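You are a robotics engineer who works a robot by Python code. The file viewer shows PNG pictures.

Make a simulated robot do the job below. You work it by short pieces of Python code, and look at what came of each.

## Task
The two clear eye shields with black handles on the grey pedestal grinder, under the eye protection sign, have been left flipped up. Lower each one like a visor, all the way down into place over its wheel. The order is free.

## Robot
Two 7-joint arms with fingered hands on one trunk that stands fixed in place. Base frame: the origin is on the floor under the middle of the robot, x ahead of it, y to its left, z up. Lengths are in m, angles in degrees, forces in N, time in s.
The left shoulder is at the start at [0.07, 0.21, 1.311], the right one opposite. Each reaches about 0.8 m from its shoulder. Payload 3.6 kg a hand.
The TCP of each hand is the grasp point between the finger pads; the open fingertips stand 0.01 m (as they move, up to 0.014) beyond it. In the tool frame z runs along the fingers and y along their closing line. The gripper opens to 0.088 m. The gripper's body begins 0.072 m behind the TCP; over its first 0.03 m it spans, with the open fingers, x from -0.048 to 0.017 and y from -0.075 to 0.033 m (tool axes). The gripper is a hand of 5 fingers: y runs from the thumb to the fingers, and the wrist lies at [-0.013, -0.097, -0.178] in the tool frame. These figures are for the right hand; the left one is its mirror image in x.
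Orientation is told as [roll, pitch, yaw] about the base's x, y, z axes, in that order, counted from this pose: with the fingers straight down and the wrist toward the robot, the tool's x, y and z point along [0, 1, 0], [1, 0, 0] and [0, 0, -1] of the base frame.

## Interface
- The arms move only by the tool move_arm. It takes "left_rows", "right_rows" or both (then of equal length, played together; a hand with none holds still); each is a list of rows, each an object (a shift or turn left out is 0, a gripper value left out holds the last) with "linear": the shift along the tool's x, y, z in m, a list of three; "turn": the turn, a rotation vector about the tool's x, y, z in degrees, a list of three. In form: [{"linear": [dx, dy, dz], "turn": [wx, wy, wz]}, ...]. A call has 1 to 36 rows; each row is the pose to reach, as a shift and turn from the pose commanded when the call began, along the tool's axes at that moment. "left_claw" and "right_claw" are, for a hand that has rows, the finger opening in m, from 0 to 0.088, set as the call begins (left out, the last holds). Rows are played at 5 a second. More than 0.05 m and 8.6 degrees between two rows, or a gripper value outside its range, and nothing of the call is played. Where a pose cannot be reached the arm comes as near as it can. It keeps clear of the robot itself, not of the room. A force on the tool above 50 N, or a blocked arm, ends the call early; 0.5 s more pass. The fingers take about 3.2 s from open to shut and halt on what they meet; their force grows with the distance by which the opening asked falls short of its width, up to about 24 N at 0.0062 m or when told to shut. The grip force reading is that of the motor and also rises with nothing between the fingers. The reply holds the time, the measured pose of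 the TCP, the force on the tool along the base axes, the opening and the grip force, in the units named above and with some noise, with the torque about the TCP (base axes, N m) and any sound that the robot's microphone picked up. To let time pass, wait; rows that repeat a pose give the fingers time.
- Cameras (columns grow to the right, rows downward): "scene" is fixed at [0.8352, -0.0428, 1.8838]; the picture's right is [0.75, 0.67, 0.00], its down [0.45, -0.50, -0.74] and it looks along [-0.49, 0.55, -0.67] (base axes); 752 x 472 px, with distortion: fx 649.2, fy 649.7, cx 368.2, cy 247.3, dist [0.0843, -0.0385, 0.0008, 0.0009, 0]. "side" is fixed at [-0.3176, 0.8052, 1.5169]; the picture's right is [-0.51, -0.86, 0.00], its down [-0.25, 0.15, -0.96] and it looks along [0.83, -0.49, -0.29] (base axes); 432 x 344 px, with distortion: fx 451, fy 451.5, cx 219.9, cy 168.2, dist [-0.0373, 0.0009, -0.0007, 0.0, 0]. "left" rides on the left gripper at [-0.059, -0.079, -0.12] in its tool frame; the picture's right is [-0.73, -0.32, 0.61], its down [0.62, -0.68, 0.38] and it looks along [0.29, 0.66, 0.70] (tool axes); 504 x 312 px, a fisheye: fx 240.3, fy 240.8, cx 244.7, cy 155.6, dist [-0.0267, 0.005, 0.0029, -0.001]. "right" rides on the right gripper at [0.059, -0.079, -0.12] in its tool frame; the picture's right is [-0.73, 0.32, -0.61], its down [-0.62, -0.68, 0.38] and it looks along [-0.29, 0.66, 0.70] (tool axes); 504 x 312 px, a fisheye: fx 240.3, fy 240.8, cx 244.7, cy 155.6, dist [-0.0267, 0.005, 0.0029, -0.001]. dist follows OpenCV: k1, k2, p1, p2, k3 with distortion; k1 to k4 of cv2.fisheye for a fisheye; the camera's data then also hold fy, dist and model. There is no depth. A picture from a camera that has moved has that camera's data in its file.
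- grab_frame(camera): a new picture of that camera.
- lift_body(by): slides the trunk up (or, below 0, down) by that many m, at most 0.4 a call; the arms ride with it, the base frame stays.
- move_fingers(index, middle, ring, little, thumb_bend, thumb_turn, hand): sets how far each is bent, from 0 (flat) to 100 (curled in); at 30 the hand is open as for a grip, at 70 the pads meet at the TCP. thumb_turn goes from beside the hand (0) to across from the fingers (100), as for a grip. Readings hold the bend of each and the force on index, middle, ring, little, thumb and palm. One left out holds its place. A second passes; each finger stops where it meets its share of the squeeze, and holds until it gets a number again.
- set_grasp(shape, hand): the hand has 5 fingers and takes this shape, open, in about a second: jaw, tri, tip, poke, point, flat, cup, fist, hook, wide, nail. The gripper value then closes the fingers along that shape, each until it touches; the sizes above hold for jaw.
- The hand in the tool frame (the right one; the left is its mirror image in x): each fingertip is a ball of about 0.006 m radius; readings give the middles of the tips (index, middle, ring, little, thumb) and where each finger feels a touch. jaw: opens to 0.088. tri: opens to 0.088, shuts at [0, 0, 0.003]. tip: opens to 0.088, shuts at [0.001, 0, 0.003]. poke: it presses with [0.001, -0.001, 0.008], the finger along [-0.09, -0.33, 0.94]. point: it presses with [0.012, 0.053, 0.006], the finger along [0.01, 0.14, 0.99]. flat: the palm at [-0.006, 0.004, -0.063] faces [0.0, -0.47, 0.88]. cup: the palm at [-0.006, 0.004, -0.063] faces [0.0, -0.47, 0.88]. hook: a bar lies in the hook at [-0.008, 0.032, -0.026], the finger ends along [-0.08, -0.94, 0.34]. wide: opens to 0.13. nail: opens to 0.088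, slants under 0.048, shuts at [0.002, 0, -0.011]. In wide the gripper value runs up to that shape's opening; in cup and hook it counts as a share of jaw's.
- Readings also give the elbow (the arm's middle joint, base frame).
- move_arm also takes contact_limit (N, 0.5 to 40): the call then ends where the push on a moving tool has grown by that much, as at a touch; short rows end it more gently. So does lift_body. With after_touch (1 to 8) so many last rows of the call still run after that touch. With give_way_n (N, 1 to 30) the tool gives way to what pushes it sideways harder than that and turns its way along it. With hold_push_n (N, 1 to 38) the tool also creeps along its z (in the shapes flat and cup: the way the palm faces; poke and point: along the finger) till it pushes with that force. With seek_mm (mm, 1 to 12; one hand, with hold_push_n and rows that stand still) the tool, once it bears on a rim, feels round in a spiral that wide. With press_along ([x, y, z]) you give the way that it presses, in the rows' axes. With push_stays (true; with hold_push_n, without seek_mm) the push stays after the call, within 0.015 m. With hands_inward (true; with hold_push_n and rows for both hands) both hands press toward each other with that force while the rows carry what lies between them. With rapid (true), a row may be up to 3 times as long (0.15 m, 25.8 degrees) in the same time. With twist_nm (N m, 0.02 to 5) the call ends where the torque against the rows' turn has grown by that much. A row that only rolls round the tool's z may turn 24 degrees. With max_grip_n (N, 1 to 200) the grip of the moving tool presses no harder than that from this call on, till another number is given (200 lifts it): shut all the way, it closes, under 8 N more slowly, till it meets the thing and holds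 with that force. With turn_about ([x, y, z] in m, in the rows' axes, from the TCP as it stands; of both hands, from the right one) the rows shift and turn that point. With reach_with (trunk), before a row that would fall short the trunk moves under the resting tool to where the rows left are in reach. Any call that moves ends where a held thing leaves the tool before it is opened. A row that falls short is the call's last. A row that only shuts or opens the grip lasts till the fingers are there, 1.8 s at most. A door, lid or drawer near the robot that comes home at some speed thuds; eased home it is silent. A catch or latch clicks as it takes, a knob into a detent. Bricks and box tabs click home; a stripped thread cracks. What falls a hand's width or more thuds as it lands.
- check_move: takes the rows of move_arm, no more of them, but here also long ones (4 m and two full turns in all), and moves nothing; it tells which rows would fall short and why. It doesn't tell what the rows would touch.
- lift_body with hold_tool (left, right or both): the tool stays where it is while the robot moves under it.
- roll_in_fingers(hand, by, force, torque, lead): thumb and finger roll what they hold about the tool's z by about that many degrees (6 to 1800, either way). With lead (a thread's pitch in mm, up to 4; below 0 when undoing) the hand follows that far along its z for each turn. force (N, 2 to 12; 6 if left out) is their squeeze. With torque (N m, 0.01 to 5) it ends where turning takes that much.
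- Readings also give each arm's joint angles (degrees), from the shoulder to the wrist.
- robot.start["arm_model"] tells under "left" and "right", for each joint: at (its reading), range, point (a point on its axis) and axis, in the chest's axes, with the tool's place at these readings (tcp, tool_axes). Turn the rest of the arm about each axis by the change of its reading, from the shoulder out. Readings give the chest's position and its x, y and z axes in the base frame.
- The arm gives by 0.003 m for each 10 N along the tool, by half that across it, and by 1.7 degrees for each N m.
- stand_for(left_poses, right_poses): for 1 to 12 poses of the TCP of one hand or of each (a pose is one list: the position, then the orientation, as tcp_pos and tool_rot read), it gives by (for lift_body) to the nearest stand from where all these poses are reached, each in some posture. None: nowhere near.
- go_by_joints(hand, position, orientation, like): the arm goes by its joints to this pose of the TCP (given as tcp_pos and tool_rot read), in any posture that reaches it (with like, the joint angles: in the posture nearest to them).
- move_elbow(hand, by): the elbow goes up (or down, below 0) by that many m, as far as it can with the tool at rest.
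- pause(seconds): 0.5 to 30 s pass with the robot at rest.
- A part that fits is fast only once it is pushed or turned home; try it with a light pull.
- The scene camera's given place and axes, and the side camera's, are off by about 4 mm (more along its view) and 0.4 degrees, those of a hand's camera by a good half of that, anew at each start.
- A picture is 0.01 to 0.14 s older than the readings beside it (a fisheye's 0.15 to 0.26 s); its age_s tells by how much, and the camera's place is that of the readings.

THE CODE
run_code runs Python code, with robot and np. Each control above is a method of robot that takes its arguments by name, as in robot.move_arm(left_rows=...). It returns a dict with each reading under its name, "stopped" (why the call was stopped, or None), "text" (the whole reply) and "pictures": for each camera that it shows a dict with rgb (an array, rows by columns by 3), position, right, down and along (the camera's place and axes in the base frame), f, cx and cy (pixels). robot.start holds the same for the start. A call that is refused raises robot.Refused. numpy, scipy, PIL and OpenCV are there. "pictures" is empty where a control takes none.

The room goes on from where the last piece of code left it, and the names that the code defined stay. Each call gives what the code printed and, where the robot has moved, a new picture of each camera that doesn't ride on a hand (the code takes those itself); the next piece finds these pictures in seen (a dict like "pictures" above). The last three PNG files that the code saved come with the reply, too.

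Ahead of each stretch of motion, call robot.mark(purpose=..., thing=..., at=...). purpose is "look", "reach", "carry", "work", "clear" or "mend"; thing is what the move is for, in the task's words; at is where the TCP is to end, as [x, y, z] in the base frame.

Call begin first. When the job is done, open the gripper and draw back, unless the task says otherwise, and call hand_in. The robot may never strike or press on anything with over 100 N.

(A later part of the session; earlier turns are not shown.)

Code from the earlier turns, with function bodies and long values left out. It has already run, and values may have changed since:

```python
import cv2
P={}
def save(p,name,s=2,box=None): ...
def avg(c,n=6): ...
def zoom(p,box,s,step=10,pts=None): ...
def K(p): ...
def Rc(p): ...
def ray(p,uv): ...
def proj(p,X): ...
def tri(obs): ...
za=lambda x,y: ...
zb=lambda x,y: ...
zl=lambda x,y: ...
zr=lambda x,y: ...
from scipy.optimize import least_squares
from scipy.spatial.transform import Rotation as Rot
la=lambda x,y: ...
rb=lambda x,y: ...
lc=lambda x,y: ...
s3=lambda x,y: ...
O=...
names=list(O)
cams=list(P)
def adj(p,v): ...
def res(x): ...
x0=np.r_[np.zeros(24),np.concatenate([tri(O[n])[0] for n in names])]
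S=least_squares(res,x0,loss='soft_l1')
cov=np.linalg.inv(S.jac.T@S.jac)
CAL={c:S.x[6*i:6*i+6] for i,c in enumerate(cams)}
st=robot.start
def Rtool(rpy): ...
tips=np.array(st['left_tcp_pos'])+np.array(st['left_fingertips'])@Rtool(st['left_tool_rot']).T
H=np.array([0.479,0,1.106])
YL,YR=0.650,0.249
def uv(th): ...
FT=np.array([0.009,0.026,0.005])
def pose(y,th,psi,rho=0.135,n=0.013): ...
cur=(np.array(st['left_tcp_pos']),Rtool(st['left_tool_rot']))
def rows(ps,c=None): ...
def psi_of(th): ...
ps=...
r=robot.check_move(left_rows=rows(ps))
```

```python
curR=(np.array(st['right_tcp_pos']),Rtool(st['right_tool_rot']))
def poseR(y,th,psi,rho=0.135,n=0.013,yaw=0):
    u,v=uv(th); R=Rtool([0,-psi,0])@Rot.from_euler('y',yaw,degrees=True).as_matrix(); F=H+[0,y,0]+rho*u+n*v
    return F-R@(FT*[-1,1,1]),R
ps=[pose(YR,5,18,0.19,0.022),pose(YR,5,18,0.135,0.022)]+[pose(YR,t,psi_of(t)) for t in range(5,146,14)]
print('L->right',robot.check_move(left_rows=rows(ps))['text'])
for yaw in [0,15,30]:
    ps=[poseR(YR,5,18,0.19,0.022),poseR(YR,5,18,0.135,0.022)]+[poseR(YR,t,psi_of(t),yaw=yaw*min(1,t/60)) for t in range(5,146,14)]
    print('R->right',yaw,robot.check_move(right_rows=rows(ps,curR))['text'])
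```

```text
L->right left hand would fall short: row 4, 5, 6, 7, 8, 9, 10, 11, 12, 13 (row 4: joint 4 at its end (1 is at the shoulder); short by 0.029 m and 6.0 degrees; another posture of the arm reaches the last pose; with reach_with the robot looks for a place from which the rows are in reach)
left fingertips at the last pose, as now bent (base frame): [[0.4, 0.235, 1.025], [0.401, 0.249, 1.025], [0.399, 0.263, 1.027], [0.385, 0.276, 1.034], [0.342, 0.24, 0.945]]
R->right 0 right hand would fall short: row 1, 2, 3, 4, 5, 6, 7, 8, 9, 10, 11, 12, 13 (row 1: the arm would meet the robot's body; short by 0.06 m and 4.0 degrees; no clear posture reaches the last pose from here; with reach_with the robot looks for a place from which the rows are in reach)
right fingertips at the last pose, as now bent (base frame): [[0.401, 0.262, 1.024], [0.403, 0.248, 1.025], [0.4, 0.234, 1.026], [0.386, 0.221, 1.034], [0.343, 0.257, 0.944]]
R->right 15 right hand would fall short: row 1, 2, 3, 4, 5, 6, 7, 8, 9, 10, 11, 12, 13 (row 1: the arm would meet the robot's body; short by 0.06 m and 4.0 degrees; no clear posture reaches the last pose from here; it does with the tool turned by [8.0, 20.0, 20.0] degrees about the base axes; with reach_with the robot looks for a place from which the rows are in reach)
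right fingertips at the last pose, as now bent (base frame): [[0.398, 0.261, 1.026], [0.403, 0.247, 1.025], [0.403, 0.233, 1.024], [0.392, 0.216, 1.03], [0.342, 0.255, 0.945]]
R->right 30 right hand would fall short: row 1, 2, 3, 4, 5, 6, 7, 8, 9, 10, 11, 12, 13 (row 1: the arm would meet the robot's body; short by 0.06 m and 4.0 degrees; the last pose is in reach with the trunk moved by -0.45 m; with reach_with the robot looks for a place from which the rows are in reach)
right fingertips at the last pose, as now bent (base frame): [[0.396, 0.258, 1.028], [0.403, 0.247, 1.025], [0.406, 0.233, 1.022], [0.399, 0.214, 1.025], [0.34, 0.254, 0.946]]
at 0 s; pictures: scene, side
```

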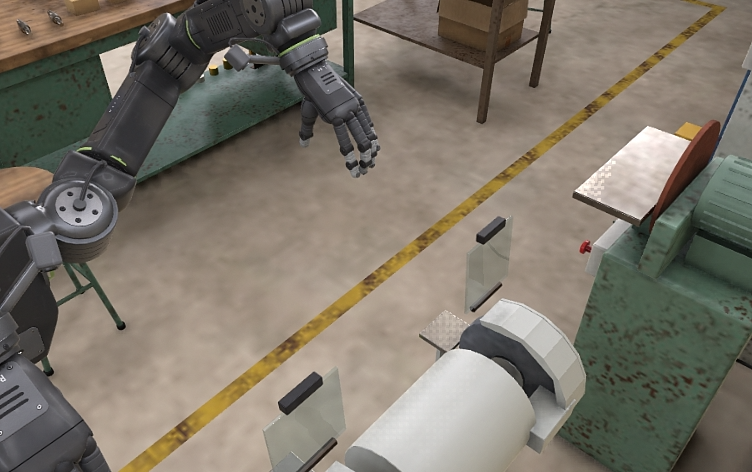

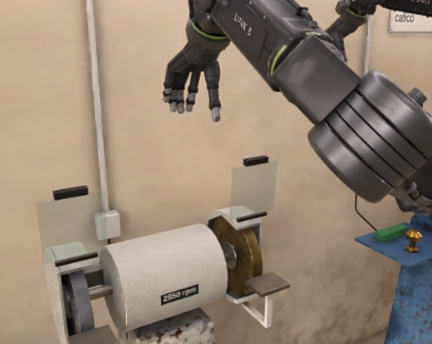

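```python
def poseG(hand,y,th,psi,gam=0,rho=0.135,n=0.013):
    u,v=uv(th); R=Rot.from_rotvec(np.radians(gam)*v).as_matrix()@Rtool([0,-psi,0]); F=H+[0,y,0]+rho*u+n*v
    return F-R@(FT*([-1,1,1] if hand=='right' else [1,1,1])),R
for hand,c,gs in [('right',curR,[25,35,45,55]),('left',cur,[-35,-45,-55])]:
  for g in gs:
    for nm,pf in [('a',psi_of),('b',lambda t:float(np.interp(t,[5,60,145],[15,30,50])))]:
        ps=[poseG(hand,YR,5,pf(5),g,0.19,0.022),poseG(hand,YR,5,pf(5),g,0.135,0.022)]+[poseG(hand,YR,t,pf(t),g) for t in range(5,146,14)]
        W=[p+R@np.array([-0.013 if hand=='right' else .013,-.097,-.178]) for p,R in ps]
        print(hand,g,nm,W[2],W[7],W[-1],robot.check_move(**{hand+'_rows':rows(ps,c)})['text'].split('\n')[0][:200])
```

```text
right 25 a [0.308  0.1817 1.3619] [0.1548 0.153  1.1769] [0.178  0.1937 1.0188] right hand would fall short: row 5, 6, 7, 8, 9, 10, 11, 12, 13 (row 5: the arm would meet the robot's body; short by 0.013 m and 3.0 degrees; no clear posture reaches the last pose from here; it does 
right 25 b [0.3155 0.1782 1.37  ] [0.1698 0.153  1.2324] [0.1784 0.2003 1.0358] right hand would fall short: row 7, 8, 9, 10, 11, 12, 13 (row 7: the arm would meet the robot's body; short by 0.033 m and 6.0 degrees; no clear posture reaches the last pose from here; it does with t
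right 35 a [0.3092 0.1593 1.3482] [0.1738 0.1203 1.1718] [0.1845 0.1756 1.028 ] right hand would fall short: row 6, 7, 8, 9, 10, 11, 12, 13 (row 6: the arm would meet the robot's body; short by 0.026 m and 7.0 degrees; the last pose is in reach with the trunk moved by -0.55 m; wi
right 35 b [0.3167 0.1546 1.3556] [0.1887 0.1204 1.2273] [0.184  0.1846 1.0439] right hand would fall short: row 8, 9, 10, 11, 12, 13 (row 8: the arm would meet the robot's body; short by 0.022 m and 5.0 degrees; the last pose is in reach with the trunk moved by -0.45 m; with rea
right 45 a [0.3107 0.1397 1.3309] [0.198  0.0916 1.1653] [0.1926 0.1598 1.0397] right hand would fall short: row 6, 7, 8, 9, 10, 11, 12, 13 (row 6: the arm would meet the robot's body; short by 0.014 m and 4.0 degrees; the last pose is in reach with the trunk moved by -0.1 m; wit
right 45 b [0.3183 0.1338 1.3374] [0.2129 0.0916 1.2208] [0.1912 0.1708 1.0542] right hand would fall short: row 8, 9, 10, 11, 12, 13 (row 8: the arm would meet the robot's body; short by 0.036 m and 11.0 degrees; the last pose is in reach with the trunk moved by -0.4 m; with rea
right 55 a [0.3125 0.1233 1.3104] [0.2266 0.0676 1.1577] [0.2023 0.1466 1.0534] right hand would fall short: row 5, 6, 7, 8, 9, 10, 11, 12, 13 (row 5: the arm would meet the robot's body; short by 0.018 m and 6.0 degrees; another posture of the arm reaches the last pose; with rea
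right 55 b [0.3202 0.1166 1.3158] [0.2415 0.0677 1.2131] [0.1996 0.1594 1.0662] right hand would fall short: row 5, 6, 7, 8, 9, 10, 11, 12, 13 (row 5: joint 5 at its end (1 is at the shoulder); short by 0.025 m and 9.0 degrees; another posture of the arm reaches the last pose; wi
left -35 a [0.3092 0.3387 1.3482] [0.1738 0.3777 1.1718] [0.1845 0.3224 1.028 ] left hand would fall short: row 5, 6, 7, 8, 9, 10, 11, 12, 13 (row 5: joint 4 at its end (1 is at the shoulder); short by 0.033 m and 9.0 degrees; another posture of the arm reaches the last pose; wit
left -35 b [0.3167 0.3434 1.3556] [0.1887 0.3776 1.2273] [0.184  0.3134 1.0439] left hand would fall short: row 6, 7, 8, 9, 10, 11, 12, 13 (row 6: joint 4 at its end (1 is at the shoulder); short by 0.035 m and 8.0 degrees; another posture of the arm reaches the last pose; with r
left -45 a [0.3107 0.3583 1.3309] [0.198  0.4064 1.1653] [0.1926 0.3382 1.0397] every row is in reach
left -45 b [0.3183 0.3642 1.3374] [0.2129 0.4064 1.2208] [0.1912 0.3272 1.0542] every row is in reach
left -55 a [0.3125 0.3747 1.3104] [0.2266 0.4304 1.1577] [0.2023 0.3514 1.0534] every row is in reach
left -55 b [0.3202 0.3814 1.3158] [0.2415 0.4303 1.2131] [0.1996 0.3386 1.0662] left hand would fall short: row 12, 13 (row 12: joint 3 at its end (1 is at the shoulder); short by 0.021 m and 7.0 degrees; another posture of the arm reaches the last pose; with reach_with the robot
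at 0 s; pictures: scene, side
```

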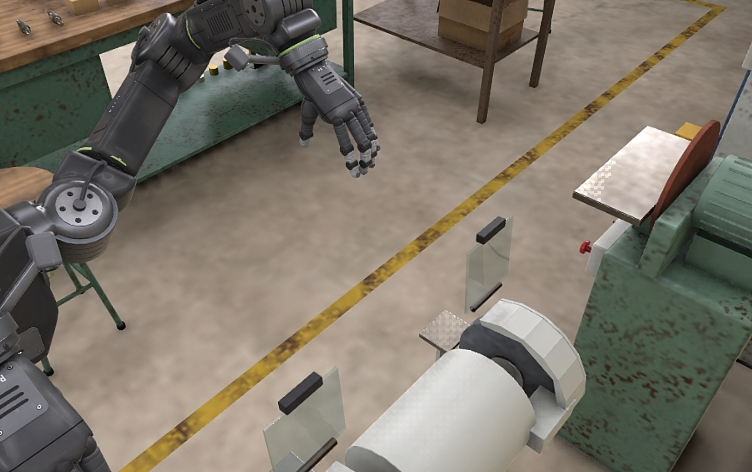

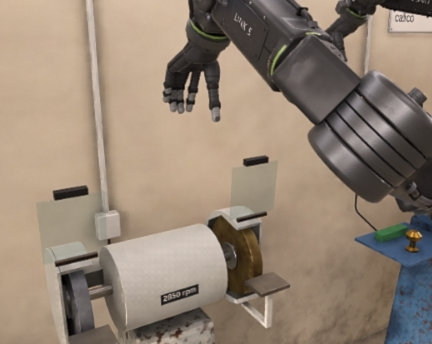

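```python
from scipy.spatial.transform import Slerp
def bez(pts,R0,R1,n,rfrac=0.8):
    pts=np.array(pts);sl=Slerp([0,1],Rot.from_matrix([R0,R1]))
    def B(s):
        q=pts.copy()
        while len(q)>1:q=q[:-1]*(1-s)+q[1:]*s
        return q[0]
    ss=np.linspace(0,1,200);L=np.r_[0,np.cumsum(np.linalg.norm(np.diff([B(s) for s in ss],axis=0),axis=1))]
    e=lambda t:t*t*(3-2*t)
    return [(B(np.interp(e(i/n)*L[-1],L,ss)),sl(e(min(1,i/n/rfrac))).as_matrix()) for i in range(1,n+1)]
for g in [-45,-50]:
  for te in [110,135]:
    ps=[pose(YL,5,18,0.19,0.022),pose(YL,5,18,0.135,0.022)]+[pose(YL,t,psi_of(t)) for t in np.linspace(5,te,8)]
    e=ps[-1];s=poseG('left',YR,5,18,g,0.135,0.024)
    ps+=bez([e[0],e[0]+uv(te)[1]*0.12,s[0]+[-0.02,0.08,0.16],s[0]],e[1],s[1],8)
    ps+=[poseG('left',YR,t,psi_of(t),g) for t in np.linspace(5,te,9)]
    print(g,te,len(ps),robot.check_move(left_rows=rows(ps))['text'].split('\n')[0])
```

```text
-45 110 27 every row is in reach
-45 135 27 every row is in reach
-50 110 27 every row is in reach
-50 135 27 every row is in reach
at 0 s; pictures: scene, side
```

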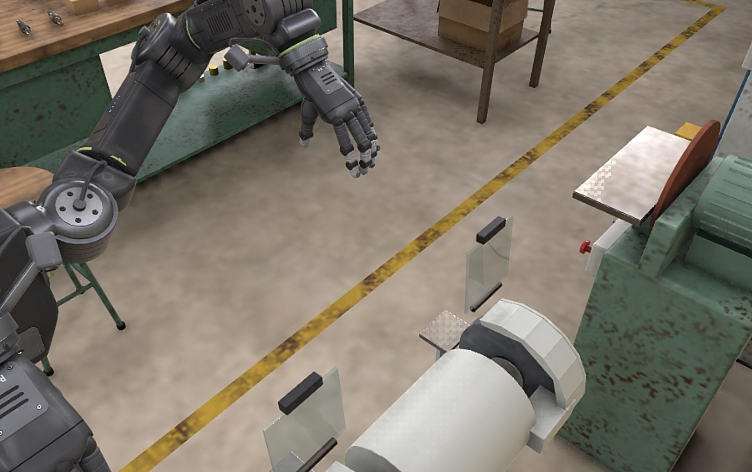

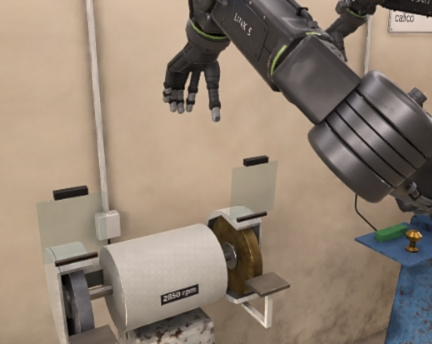

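```python
TIPS=np.array([[-.005,.026,.005],[.009,.026,.005],[.023,.026,.003],[.036,.026,-.01],[0,-.026,.004]])
def clear(p,R,y,th,tips=None):
    u,v=uv(th);T=p+(TIPS if tips is None else tips)@R.T-(H+[0,y,0]);q=np.c_[T@u,T@v,T[:,1]]
    d1=np.linalg.norm(np.maximum(abs(q-[.137,0,0])-[.008,.007,.03],0),axis=1)
    d2=np.linalg.norm(np.maximum(abs(q-[.065,0,0])-[.065,.002,.06],0),axis=1)
    return np.minimum(d1,d2)-.006
s=pose(YL,5,18,0.135,0.024)
ps=bez([cur[0],cur[0]+[.09,.11,-.02],s[0]+uv(3)[0]*0.13,s[0]],cur[1],s[1],14)
cl=[clear(p,R,YL,5).min() for p,R in ps];print(np.round(cl,3));assert min(cl)>.007
def show(r):
    for k in ['stopped','clock','left_tcp_pos','left_tool_rot','left_contact_force','left_finger_gap','left_finger forces','left_fingertips','left_joint angles','left_elbow','chest position']:print(k,r.get(k))
robot.mark(purpose='reach',thing='black handle of the left eye shield',at=s[0].tolist())
r=robot.move_arm(left_rows=rows(ps),left_claw=0.04);cur=ps[-1];print(r['text']);print(cur[0])
pl=avg('left',3);save(pl,'a.png',2)
zoom(avg('scene',3),(400,150,570,340),5).save('b.png')
```

```text
[0.216 0.206 0.191 0.172 0.152 0.132 0.114 0.094 0.069 0.042 0.02  0.013 0.011 0.008]
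clock: 4.0
left_tcp_pos: [0.4627, 0.6407, 1.2403]
left_tool_rot: [0.1, -17.9, 0.0]
left_contact_force: [0.2, -0.6, -0.2]
left_ft_torque: [-0.02, -0.01, -0.03]
left_finger_gap: 0.0401
left_gripper_force: 0.0
left_shape: jaw
left_bend: [52.0, 51.0, 51.0, 52.0, 51.0, 100.0]
left_finger forces: [0.1, 0.1, 0.1, 0.1, 0.1, 0.0]
left_fingertips: [[-0.0049, 0.0261, 0.0037], [0.0086, 0.0262, 0.0029], [0.0228, 0.0269, 0.0004], [0.0347, 0.0284, -0.0104], [-0.0001, -0.0271, 0.0014]]
left_joint angles: [42.8, 102.0, -41.7, 75.7, 124.3, -44.0, -32.7]
left_elbow: [0.0538, 0.5147, 1.3601]
right_tcp_pos: [0.5151, 0.002, 1.4346]
right_tool_rot: [0.1, 0.0, 0.0]
right_contact_force: [-0.5, -0.4, 0.3]
right_ft_torque: [0.03, -0.01, 0.0]
right_finger_gap: 0.0878
right_gripper_force: 0.0
right_shape: jaw
right_bend: [30.0, 30.0, 30.0, 30.0, 30.0, 97.0]
right_finger forces: [0.0, 0.0, 0.0, 0.1, 0.0, 0.1]
right_fingertips: [[0.0052, 0.0499, 0.0015], [-0.0089, 0.0495, 0.0025], [-0.0232, 0.0501, 0.0006], [-0.0357, 0.0475, -0.0153], [-0.0008, -0.0499, 0.0011]]
right_joint angles: [142.1, 13.4, -106.2, 78.4, -72.9, 80.9, -118.4]
right_elbow: [0.2664, -0.2528, 1.5435]
left joints allow a turn about the tool's z of: [30.0, -150.0]
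trunk travel left (down, up): [-0.847, 0.093]
chest position: [0.0025, 0.0019, 1.3109]
chest axes: [[1.0, 0.0, -0.0019], [0.0, 1.0, -0.0019], [0.0019, 0.0019, 1.0]]
[0.4649 0.641  1.2393]
at 4 s; pictures: scene, side, a.png, b.png
```

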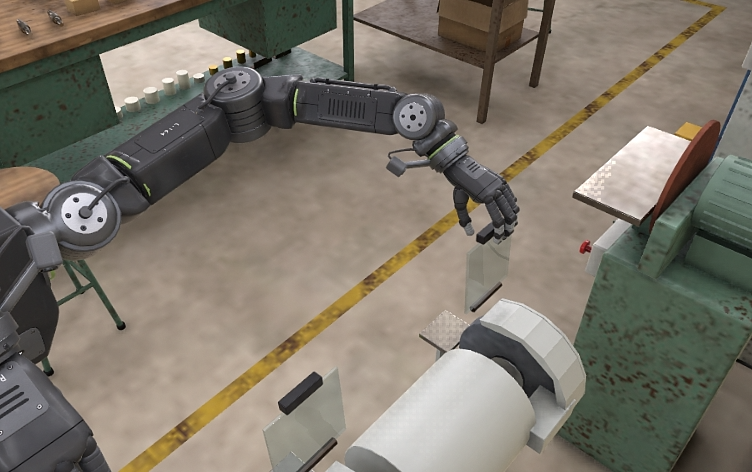

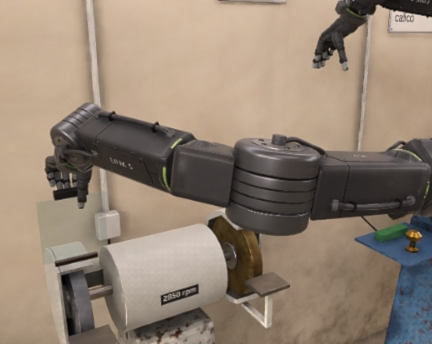

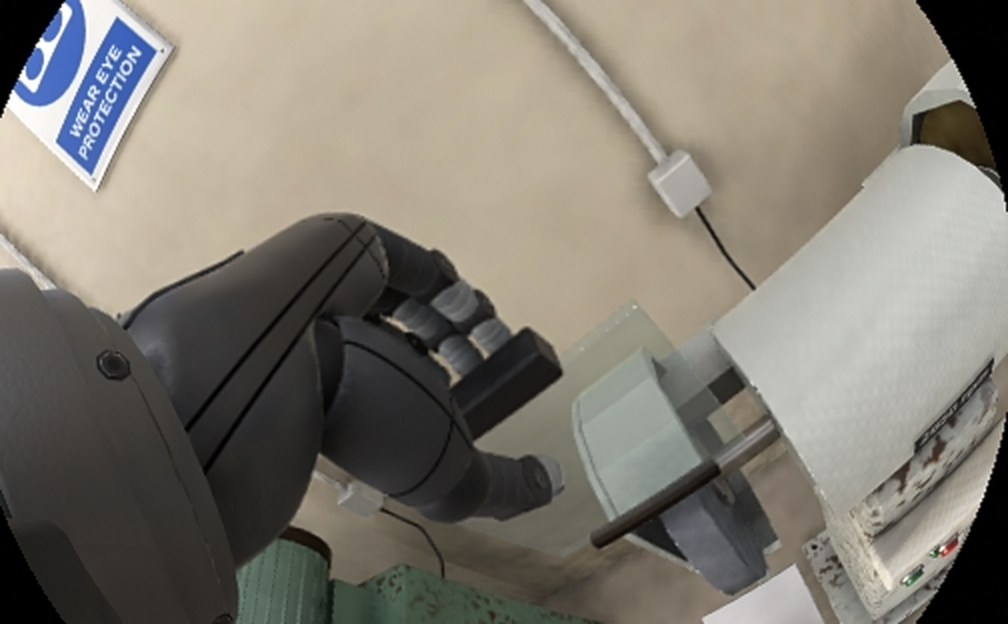

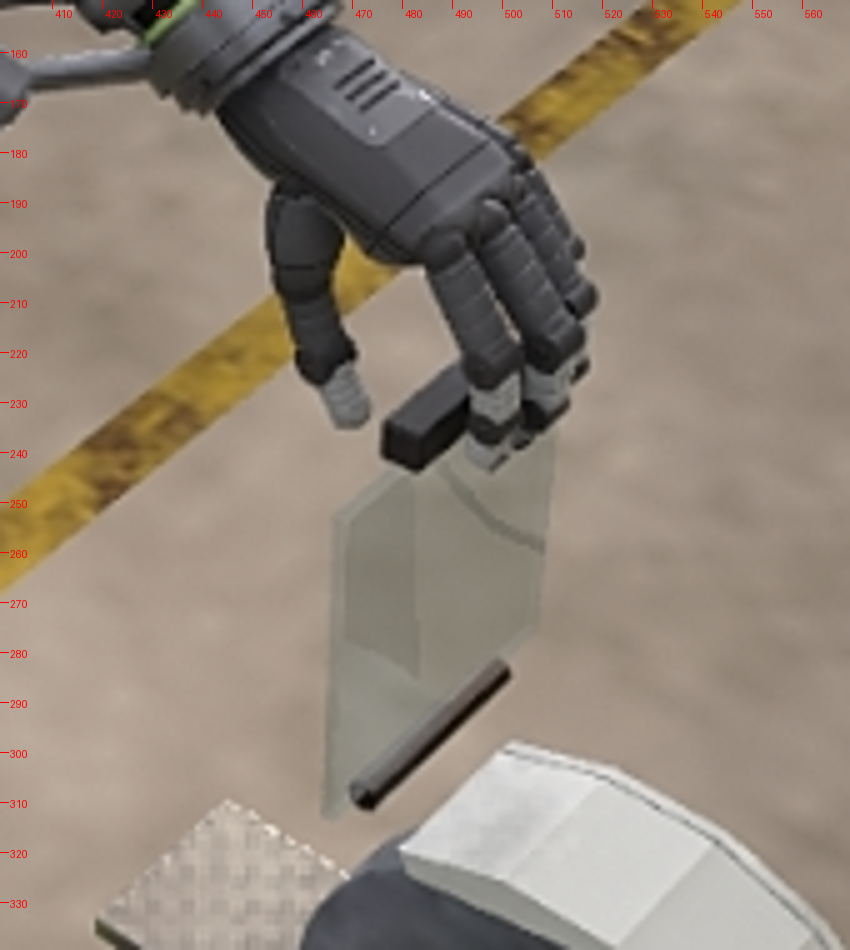

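```python
def model(y,th):
    u,v=uv(th);c=H+[0,y,0];ey=np.array([0,1,0])
    pts=[c+(0.137+a)*u+b*v+d*ey for a in(-.008,.008) for b in(-.007,.007) for d in(-.03,.03)]
    pts+=[c+a*u+d*ey for a in(.004,.129) for d in(-.06,.06)]+[c+d*ey for d in(-.04,.04)]
    return np.array(pts)
def wt(r): return np.array(r['left_tcp_pos'])+np.array(r['left_fingertips'])@Rtool(r['left_tool_rot']).T
def polar(T):
    d=T-H; return np.c_[np.hypot(d[:,0],d[:,2]),np.degrees(np.arctan2(-d[:,0],d[:,2])),T[:,1]]
print(polar(wt(r)))
zoom(pl,(200,120,420,300),5,pts=proj(adj(pl,CAL['left']),np.r_[model(YL,4.8),wt(r)])).save('a.png')
```

```text
[[ 0.1391 -3.9881  0.6358]
 [ 0.1399 -3.9004  0.6493]
 [ 0.1425 -3.7848  0.6635]
 [ 0.1532 -2.8105  0.6754]
 [ 0.1314 18.4812  0.6406]]
at 4 s; pictures: a.png
```

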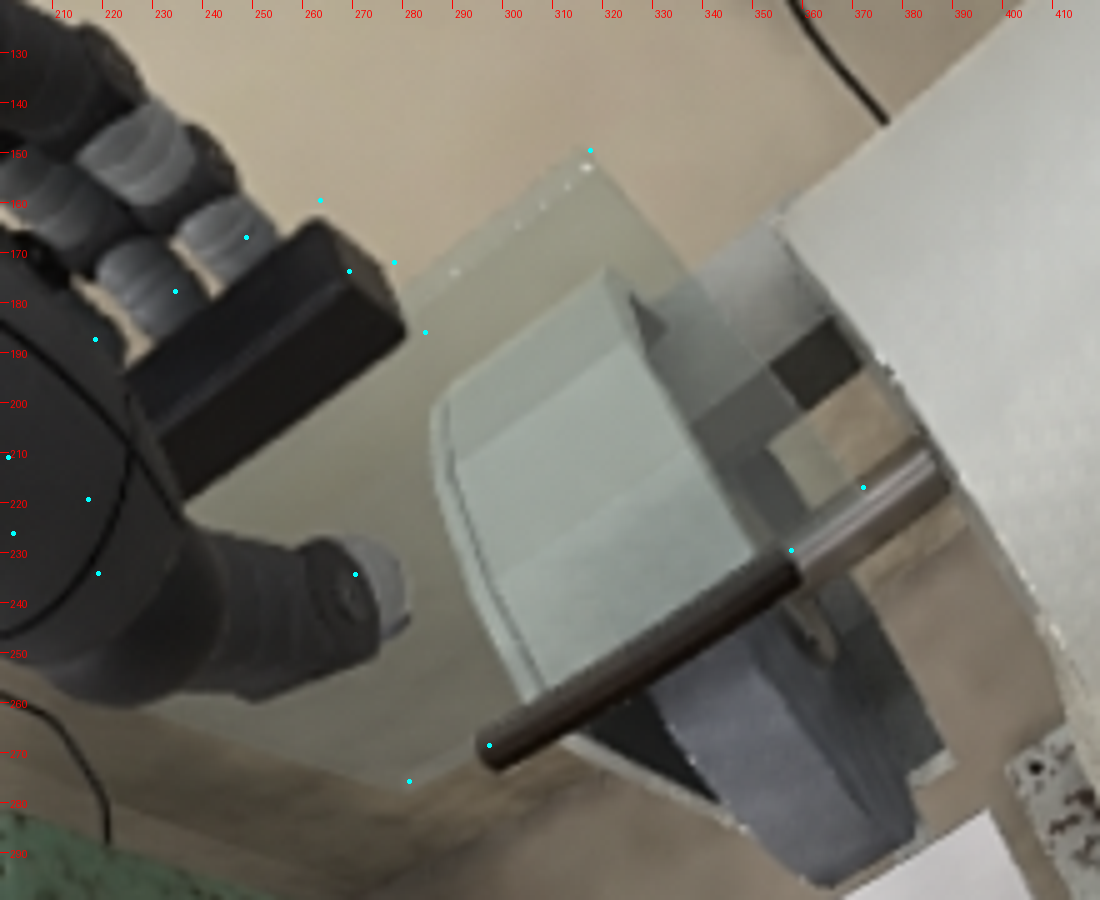

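```python
FT=np.array([0.009,0.026,0.003])
ps=[pose(YL,t,psi_of(t),0.1325) for t in np.arange(5,66,5)]
robot.mark(purpose='work',thing='left eye shield, lowered by its handle',at=ps[-1][0].tolist())
r=robot.move_arm(left_rows=rows(ps),contact_limit=14);show(r);print([l for l in r['text'].split('\n') if not l.startswith(('left_','right_','chest','trunk'))])
if not r['stopped']:cur=ps[-1]
print(cur[0],polar(wt(r)))
pl=avg('left',3);zoom(pl,(180,80,440,312),4,pts=proj(adj(pl,CAL['left']),np.r_[model(YL,65),wt(r)])).save('a.png')
```

```text
stopped None
clock 10.8
left_tcp_pos [0.3426, 0.6419, 1.1596]
left_tool_rot [-0.2, -46.0, 0.2]
left_contact_force [-0.1, 0.1, 0.5]
left_finger_gap 0.0391
left_finger forces [0.4, 0.4, 0.0, 0.1, 0.1, 0.1]
left_fingertips [[-0.0047, 0.0257, 0.0033], [0.0086, 0.0262, 0.0029], [0.0233, 0.0259, -0.0004], [0.0347, 0.0284, -0.0104], [-0.0001, -0.0271, 0.0014]]
left_joint angles [116.5, 129.2, -112.1, 91.8, 152.0, -34.6, -80.7]
left_elbow [-0.0796, 0.4673, 1.2262]
chest position [0.0, 0.0031, 1.3107]
['clock: 10.8', "left joints allow a turn about the tool's z of: [60.0, -70.0]"]
[0.3442 0.641  1.1571] [[ 0.1355 58.9983  0.6373]
 [ 0.1358 58.7693  0.6506]
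 [ 0.1391 58.605   0.6653]
 [ 0.1484 56.8311  0.6767]
 [ 0.1577 77.8744  0.6417]]
at 11 s; pictures: scene, side, a.png
```

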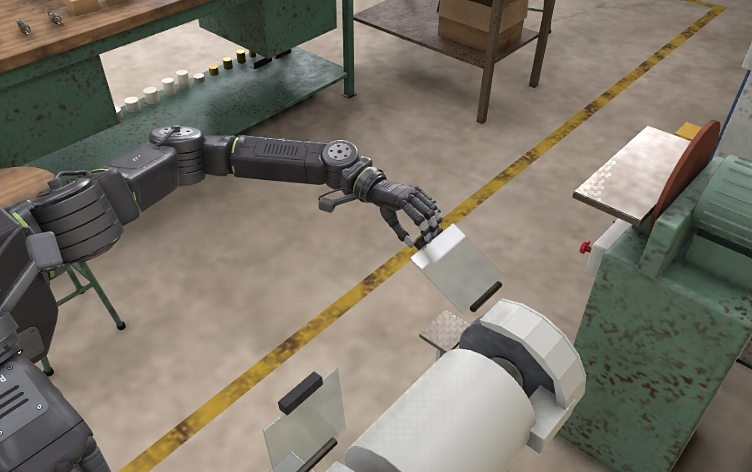

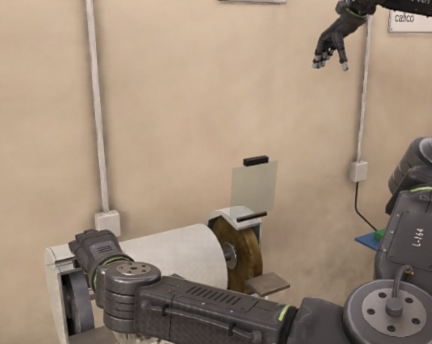

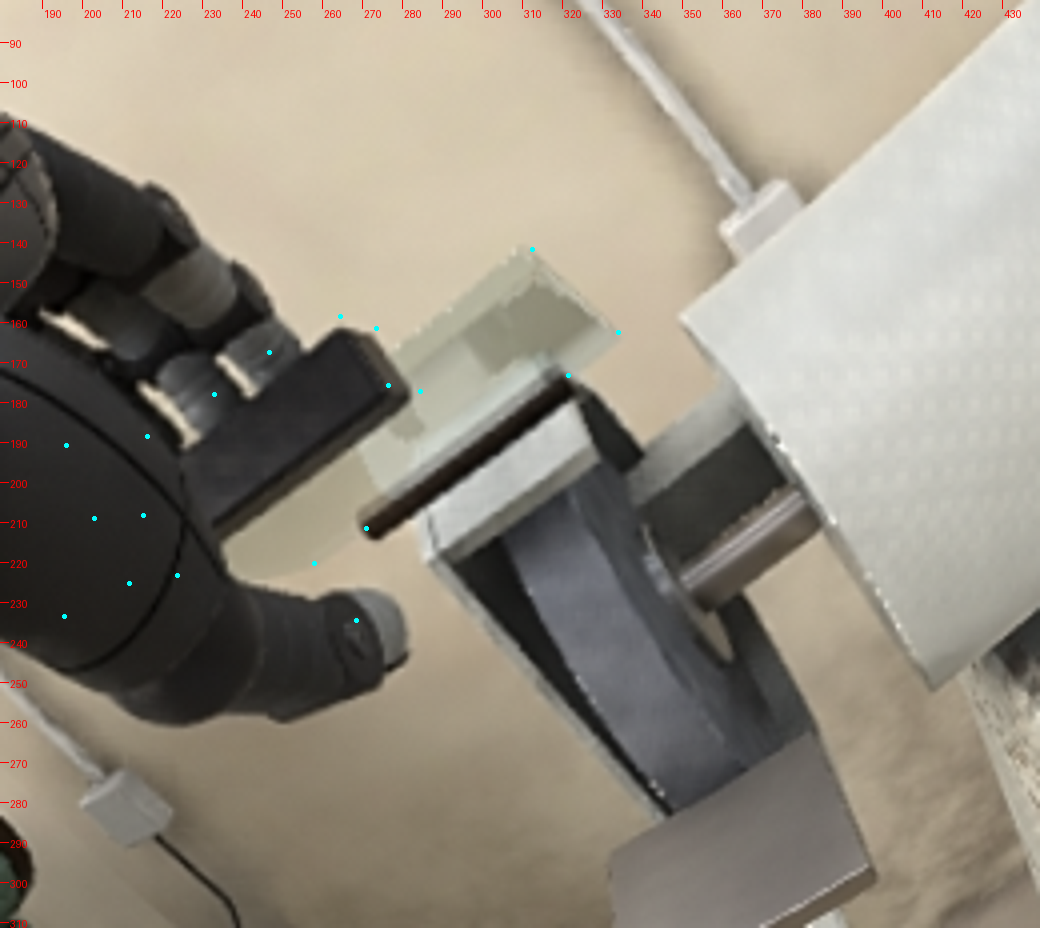

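```python
ps=[pose(YL,t,psi_of(t),0.1335) for t in np.arange(70,146,5)]
robot.mark(purpose='work',thing='left eye shield, down to its stop over the wheel',at=pose(YL,125,psi_of(125),0.1335)[0].tolist())
r=robot.move_arm(left_rows=rows(ps),contact_limit=4);show(r);print([l for l in r['text'].split('\n') if not l.startswith(('left_','right_','chest','trunk'))])
print(polar(wt(r)));th=polar(wt(r))[1,1]+5.5
pl=avg('left',3);zoom(pl,(140,20,440,312),3,pts=proj(adj(pl,CAL['left']),np.r_[model(YL,th),wt(r)])).save('a.png')
sc=avg('scene',3);zoom(sc,(360,220,540,380),5,pts=proj(adj(sc,CAL['scene']),model(YL,th))).save('b.png')
```

```text
stopped stopped in row 6 (left hand): the force on the tool changed by as much as was asked; the commanded pose now lies on the row's line, as far along as the tool got
clock 14.2
left_tcp_pos [0.3253, 0.6414, 1.1015]
left_tool_rot [-0.2, -52.3, 0.3]
left_contact_force [0.4, -0.7, 2.2]
left_finger_gap 0.0403
left_finger forces [1.3, 0.9, 0.0, 0.1, 0.0, 0.0]
left_fingertips [[-0.005, 0.0259, 0.0026], [0.0086, 0.0262, 0.0029], [0.0233, 0.0259, -0.0004], [0.0347, 0.0284, -0.0104], [-0.0001, -0.0271, 0.0014]]
left_joint angles [135.5, 138.6, -120.8, 85.7, 146.4, -43.7, -89.0]
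left_elbow [-0.0655, 0.4296, 1.1488]
chest position [0.0, 0.0029, 1.3106]
['clock: 14.2', "left joints allow a turn about the tool's z of: [90.0, -70.0]", 'heard: thud', "stopped in row 6 (left hand): the force on the tool changed by as much as was asked; the commanded pose now lies on the row's line, as far along as the tool got"]
[[ 0.1366 83.9411  0.6365]
 [ 0.1362 83.9135  0.6501]
 [ 0.1392 83.321   0.6648]
 [ 0.1467 80.4804  0.6762]
 [ 0.1713 99.0017  0.6412]]
at 14 s; pictures: scene, side, a.png, b.png
```

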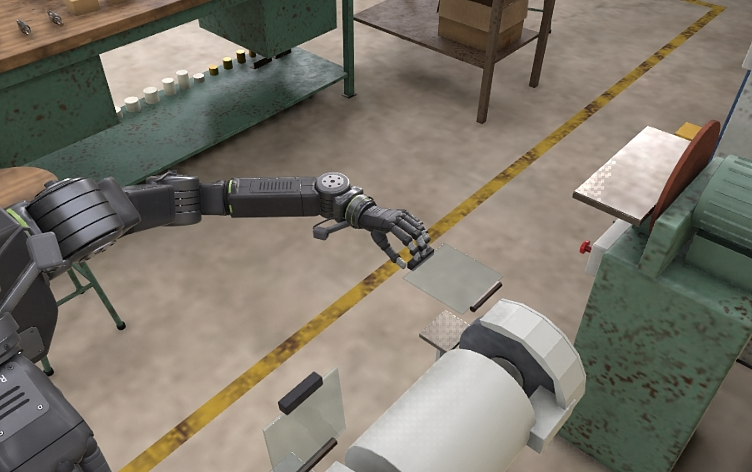

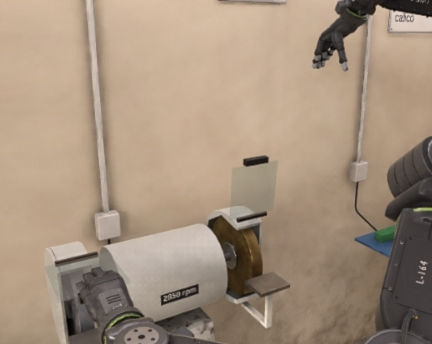

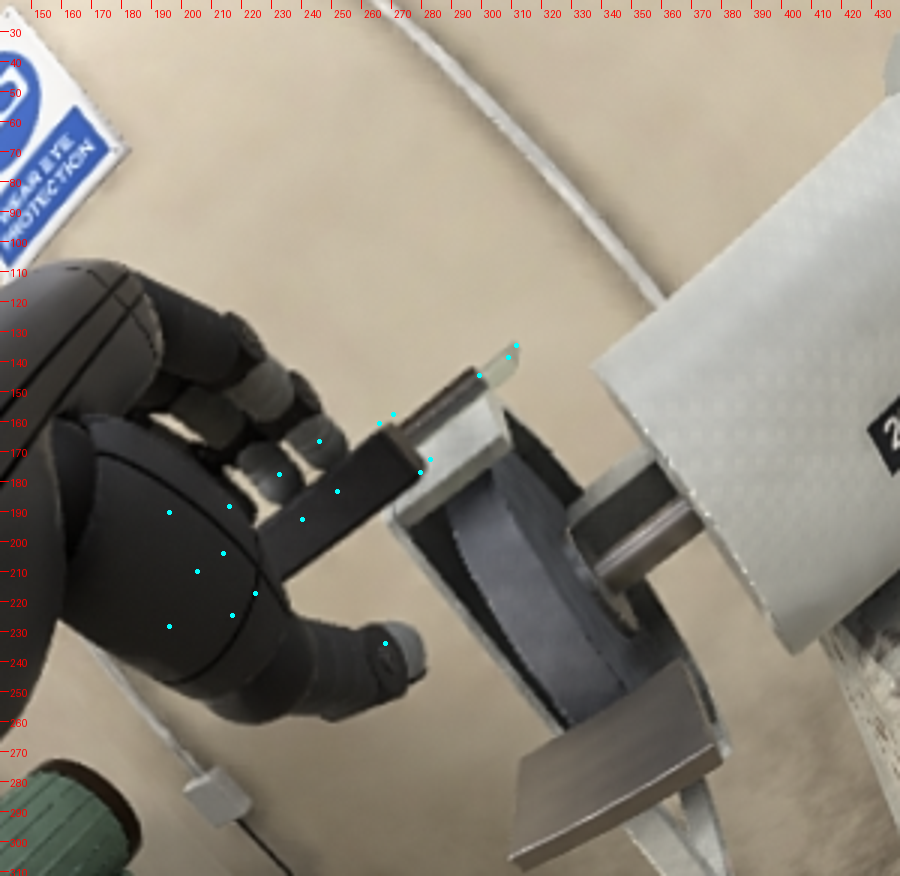

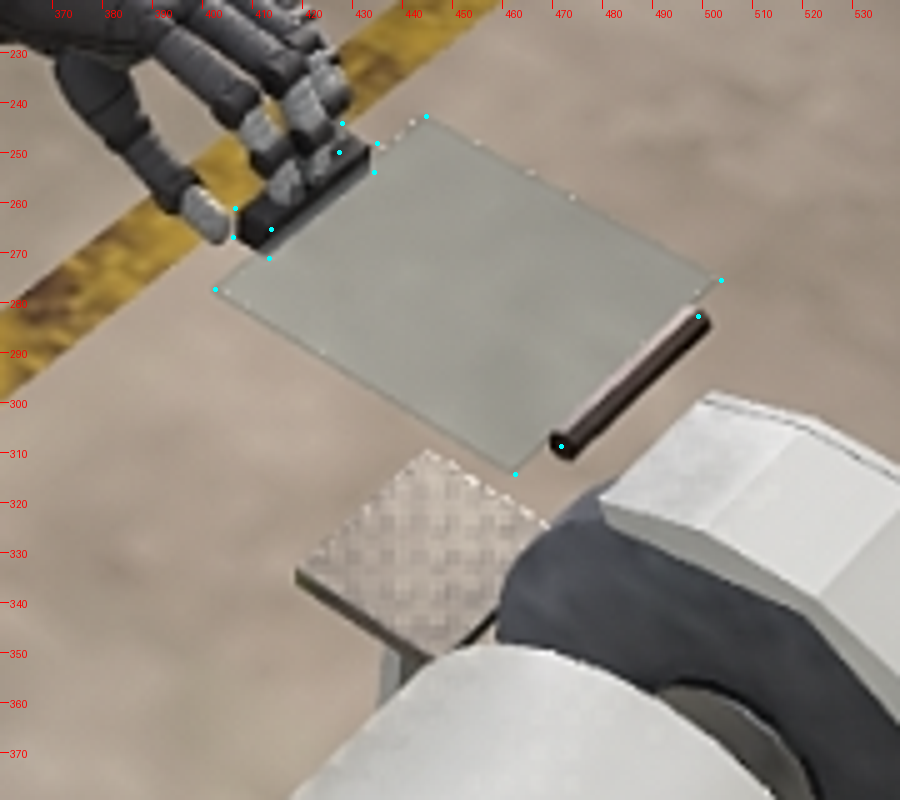

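```python
TIPS=np.array(r['left_fingertips'])
cur=pose(YL,90.3,psi_of(90.3),0.1335)
G=-47
s=poseG('left',YR,5,18,G,0.134,0.024)
ps=bez([cur[0],cur[0]+[-.015,0,.13],[.40,.46,1.29],s[0]+[0,.07,.11],s[0]+[-.002,.025,.06],s[0]],cur[1],s[1],21,0.85)
print(np.round([clear(p,R,YL,90).min() for p,R in ps],3));cl=[clear(p,R,YR,5).min() for p,R in ps];print(np.round(cl,3))
print(max(np.linalg.norm(a[0]-b[0]) for a,b in zip(ps,ps[1:])))
arc=[poseG('left',YR,t,psi_of(t),G,0.134) for t in np.linspace(5,98,12)]
ck=robot.check_move(left_rows=rows(ps+arc))['text'];print(ck)
assert min(cl)>.006 and 'every row is in reach' in ck
robot.mark(purpose='reach',thing='black handle of the right eye shield',at=s[0].tolist())
r=robot.move_arm(left_rows=rows(ps));show(r);print([l for l in r['text'].split('\n') if not l.startswith(('left_','right_','chest','trunk'))])
if not r['stopped']:cur=ps[-1]
print(cur[0],polar(wt(r)))
pl=avg('left',3);zoom(pl,(180,80,440,312),4,pts=proj(adj(pl,CAL['left']),np.r_[model(YR,4.8),wt(r)])).save('a.png')
sc=avg('scene',3);zoom(sc,(200,220,540,472),3,pts=proj(adj(sc,CAL['scene']),np.r_[model(YL,90),model(YR,4.8)])).save('b.png')
```

```text
[0.003 0.013 0.019 0.022 0.038 0.062 0.087 0.113 0.144 0.173 0.196 0.222 0.247 0.272 0.295 0.313 0.324 0.329 0.331 0.331 0.331]
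[0.346 0.345 0.342 0.334 0.32  0.3   0.274 0.245 0.214 0.183 0.153 0.125 0.101 0.081 0.062 0.044 0.025 0.013 0.011 0.01  0.01 ]
0.03868718548987633
every row is in reach
left fingertips at the last pose, as now bent (base frame): [[0.333, 0.239, 1.099], [0.343, 0.249, 1.101], [0.351, 0.26, 1.104], [0.355, 0.272, 1.113], [0.315, 0.271, 1.06]]
stopped None
clock 18.9
left_tcp_pos [0.4647, 0.2402, 1.2442]
left_tool_rot [-48.6, -13.9, 9.7]
left_contact_force [0.1, -0.6, -0.3]
left_finger_gap 0.0399
left_finger forces [0.1, 0.0, 0.0, 0.1, 0.0, 0.1]
left_fingertips [[-0.005, 0.0259, 0.0026], [0.0099, 0.0267, 0.0029], [0.0233, 0.0259, -0.0004], [0.0347, 0.0284, -0.0104], [-0.0001, -0.0271, 0.0014]]
left_joint angles [37.7, 98.1, -37.6, 133.7, 71.1, -19.1, 77.0]
left_elbow [0.075, 0.512, 1.3467]
chest position [0.0037, 0.0012, 1.3117]
['clock: 18.9', "left joints allow a turn about the tool's z of: [0.0, -60.0]"]
[0.4649 0.2407 1.2439] [[ 0.1468 -4.2531  0.2392]
 [ 0.1361 -5.3627  0.2493]
 [ 0.1283 -5.3284  0.2606]
 [ 0.127  -5.5244  0.2759]
 [ 0.1368 16.9326  0.2347]]
at 19 s; pictures: scene, side, a.png, b.png
```

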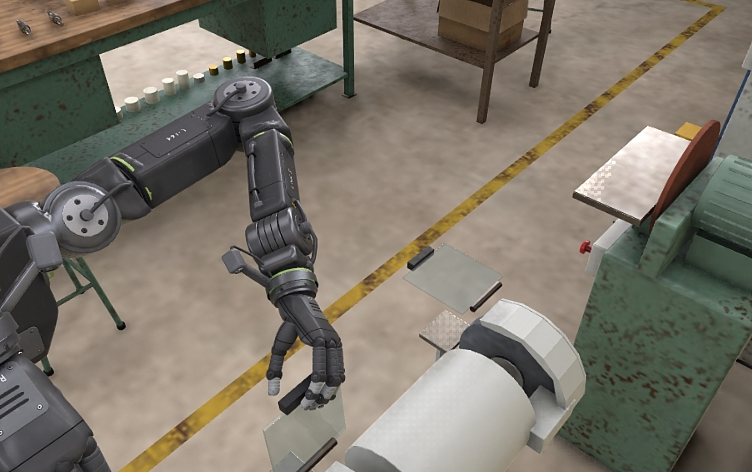

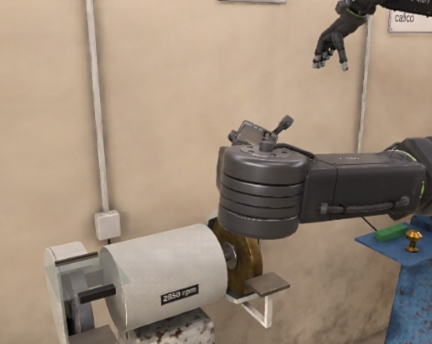

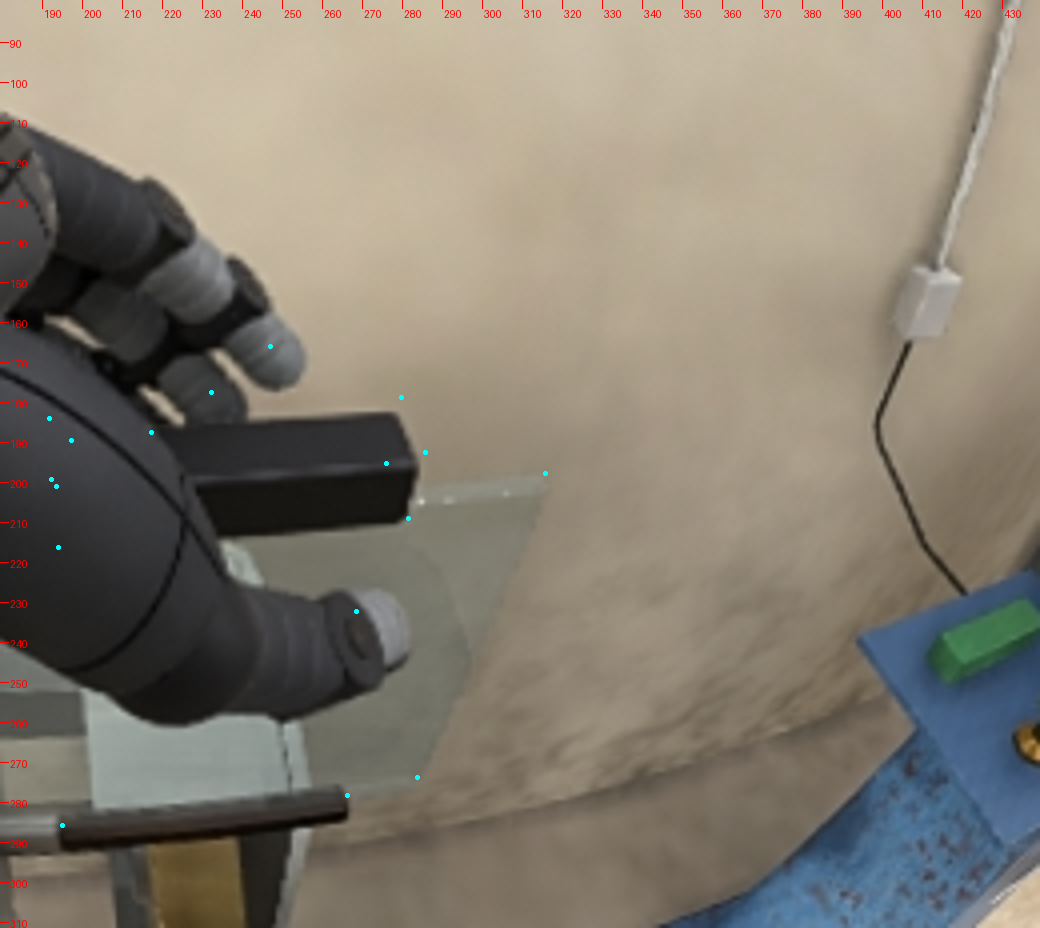

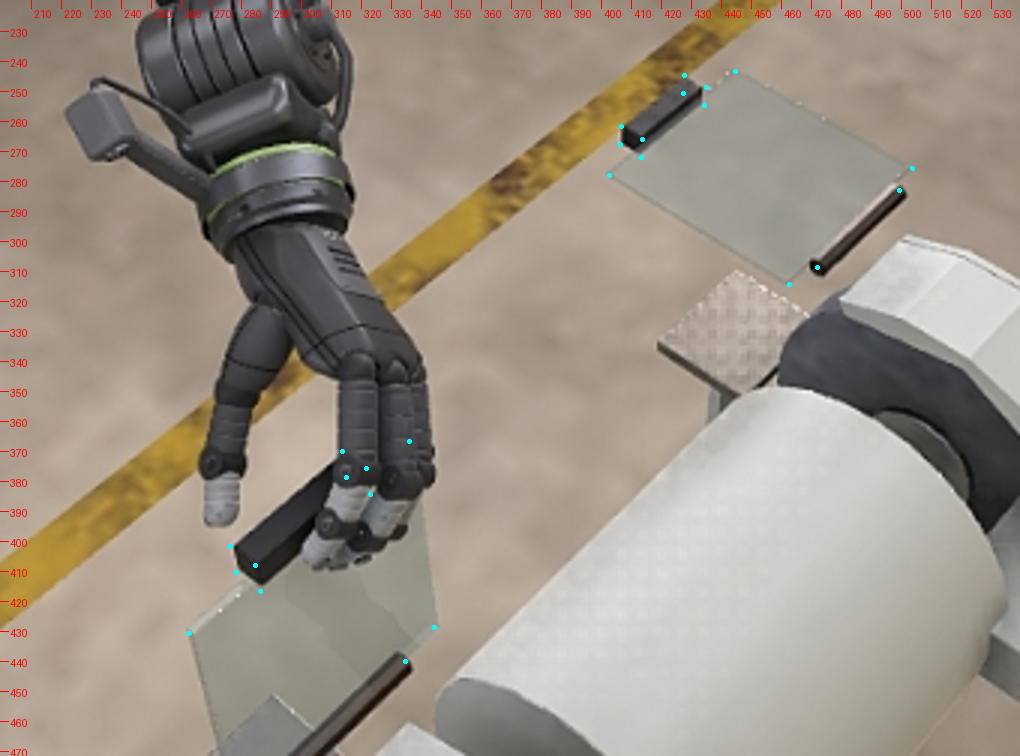

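```python
ths=list(np.arange(5,81,5))+[83.5,86,87.5,88.5,89.2,89.9,90.6,91.3,92,92.8,93.6,94.4,95.2,96]
ps=[poseG('left',YR,t,psi_of(t),G,0.133) for t in ths]
ck=robot.check_move(left_rows=rows(ps))['text'];print(ck);assert 'every row is in reach' in ck
robot.mark(purpose='work',thing='right eye shield, down to its stop over the wheel',at=poseG('left',YR,90,52,G,0.133)[0].tolist())
r=robot.move_arm(left_rows=rows(ps),contact_limit=8);show(r);print([l for l in r['text'].split('\n') if not l.startswith(('left_','right_','chest','trunk'))])
print(polar(wt(r)))
pl=avg('left',3);zoom(pl,(140,20,440,312),3,pts=proj(adj(pl,CAL['left']),np.r_[model(YR,90),wt(r)])).save('a.png')
sc=avg('scene',3);zoom(sc,(150,300,400,472),4,pts=proj(adj(sc,CAL['scene']),model(YR,90))).save('b.png')
```

```text
every row is in reach
left fingertips at the last pose, as now bent (base frame): [[0.333, 0.239, 1.104], [0.344, 0.249, 1.106], [0.352, 0.26, 1.109], [0.356, 0.272, 1.117], [0.316, 0.27, 1.065]]
stopped stopped in row 27 (left hand): the force on the tool changed by as much as was asked; the commanded pose now lies on the row's line, as far along as the tool got
clock 29.5
left_tcp_pos [0.3242, 0.2571, 1.1004]
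left_tool_rot [2.8, -51.9, -49.2]
left_contact_force [-1.1, 1.0, 5.9]
left_finger_gap 0.0395
left_finger forces [3.1, 3.5, 0.0, 0.0, 0.0, 0.0]
left_fingertips [[-0.0047, 0.0269, 0.0037], [0.0088, 0.0272, 0.0034], [0.0233, 0.0259, -0.0004], [0.0347, 0.0284, -0.0104], [-0.0001, -0.0271, 0.0014]]
left_joint angles [85.0, 112.4, -128.6, 132.8, 25.8, 35.1, 25.8]
left_elbow [-0.0266, 0.5028, 1.3]
chest position [0.0029, 0.0024, 1.3099]
['clock: 29.5', "left joints allow a turn about the tool's z of: [160.0, -30.0]", "stopped in row 27 (left hand): the force on the tool changed by as much as was asked; the commanded pose now lies on the row's line, as far along as the tool got"]
[[ 0.1459 84.8319  0.2392]
 [ 0.1362 84.113   0.2485]
 [ 0.1285 82.9691  0.2611]
 [ 0.1261 78.9297  0.2733]
 [ 0.1674 99.5592  0.2689]]
at 30 s; pictures: scene, side, a.png, b.png
```

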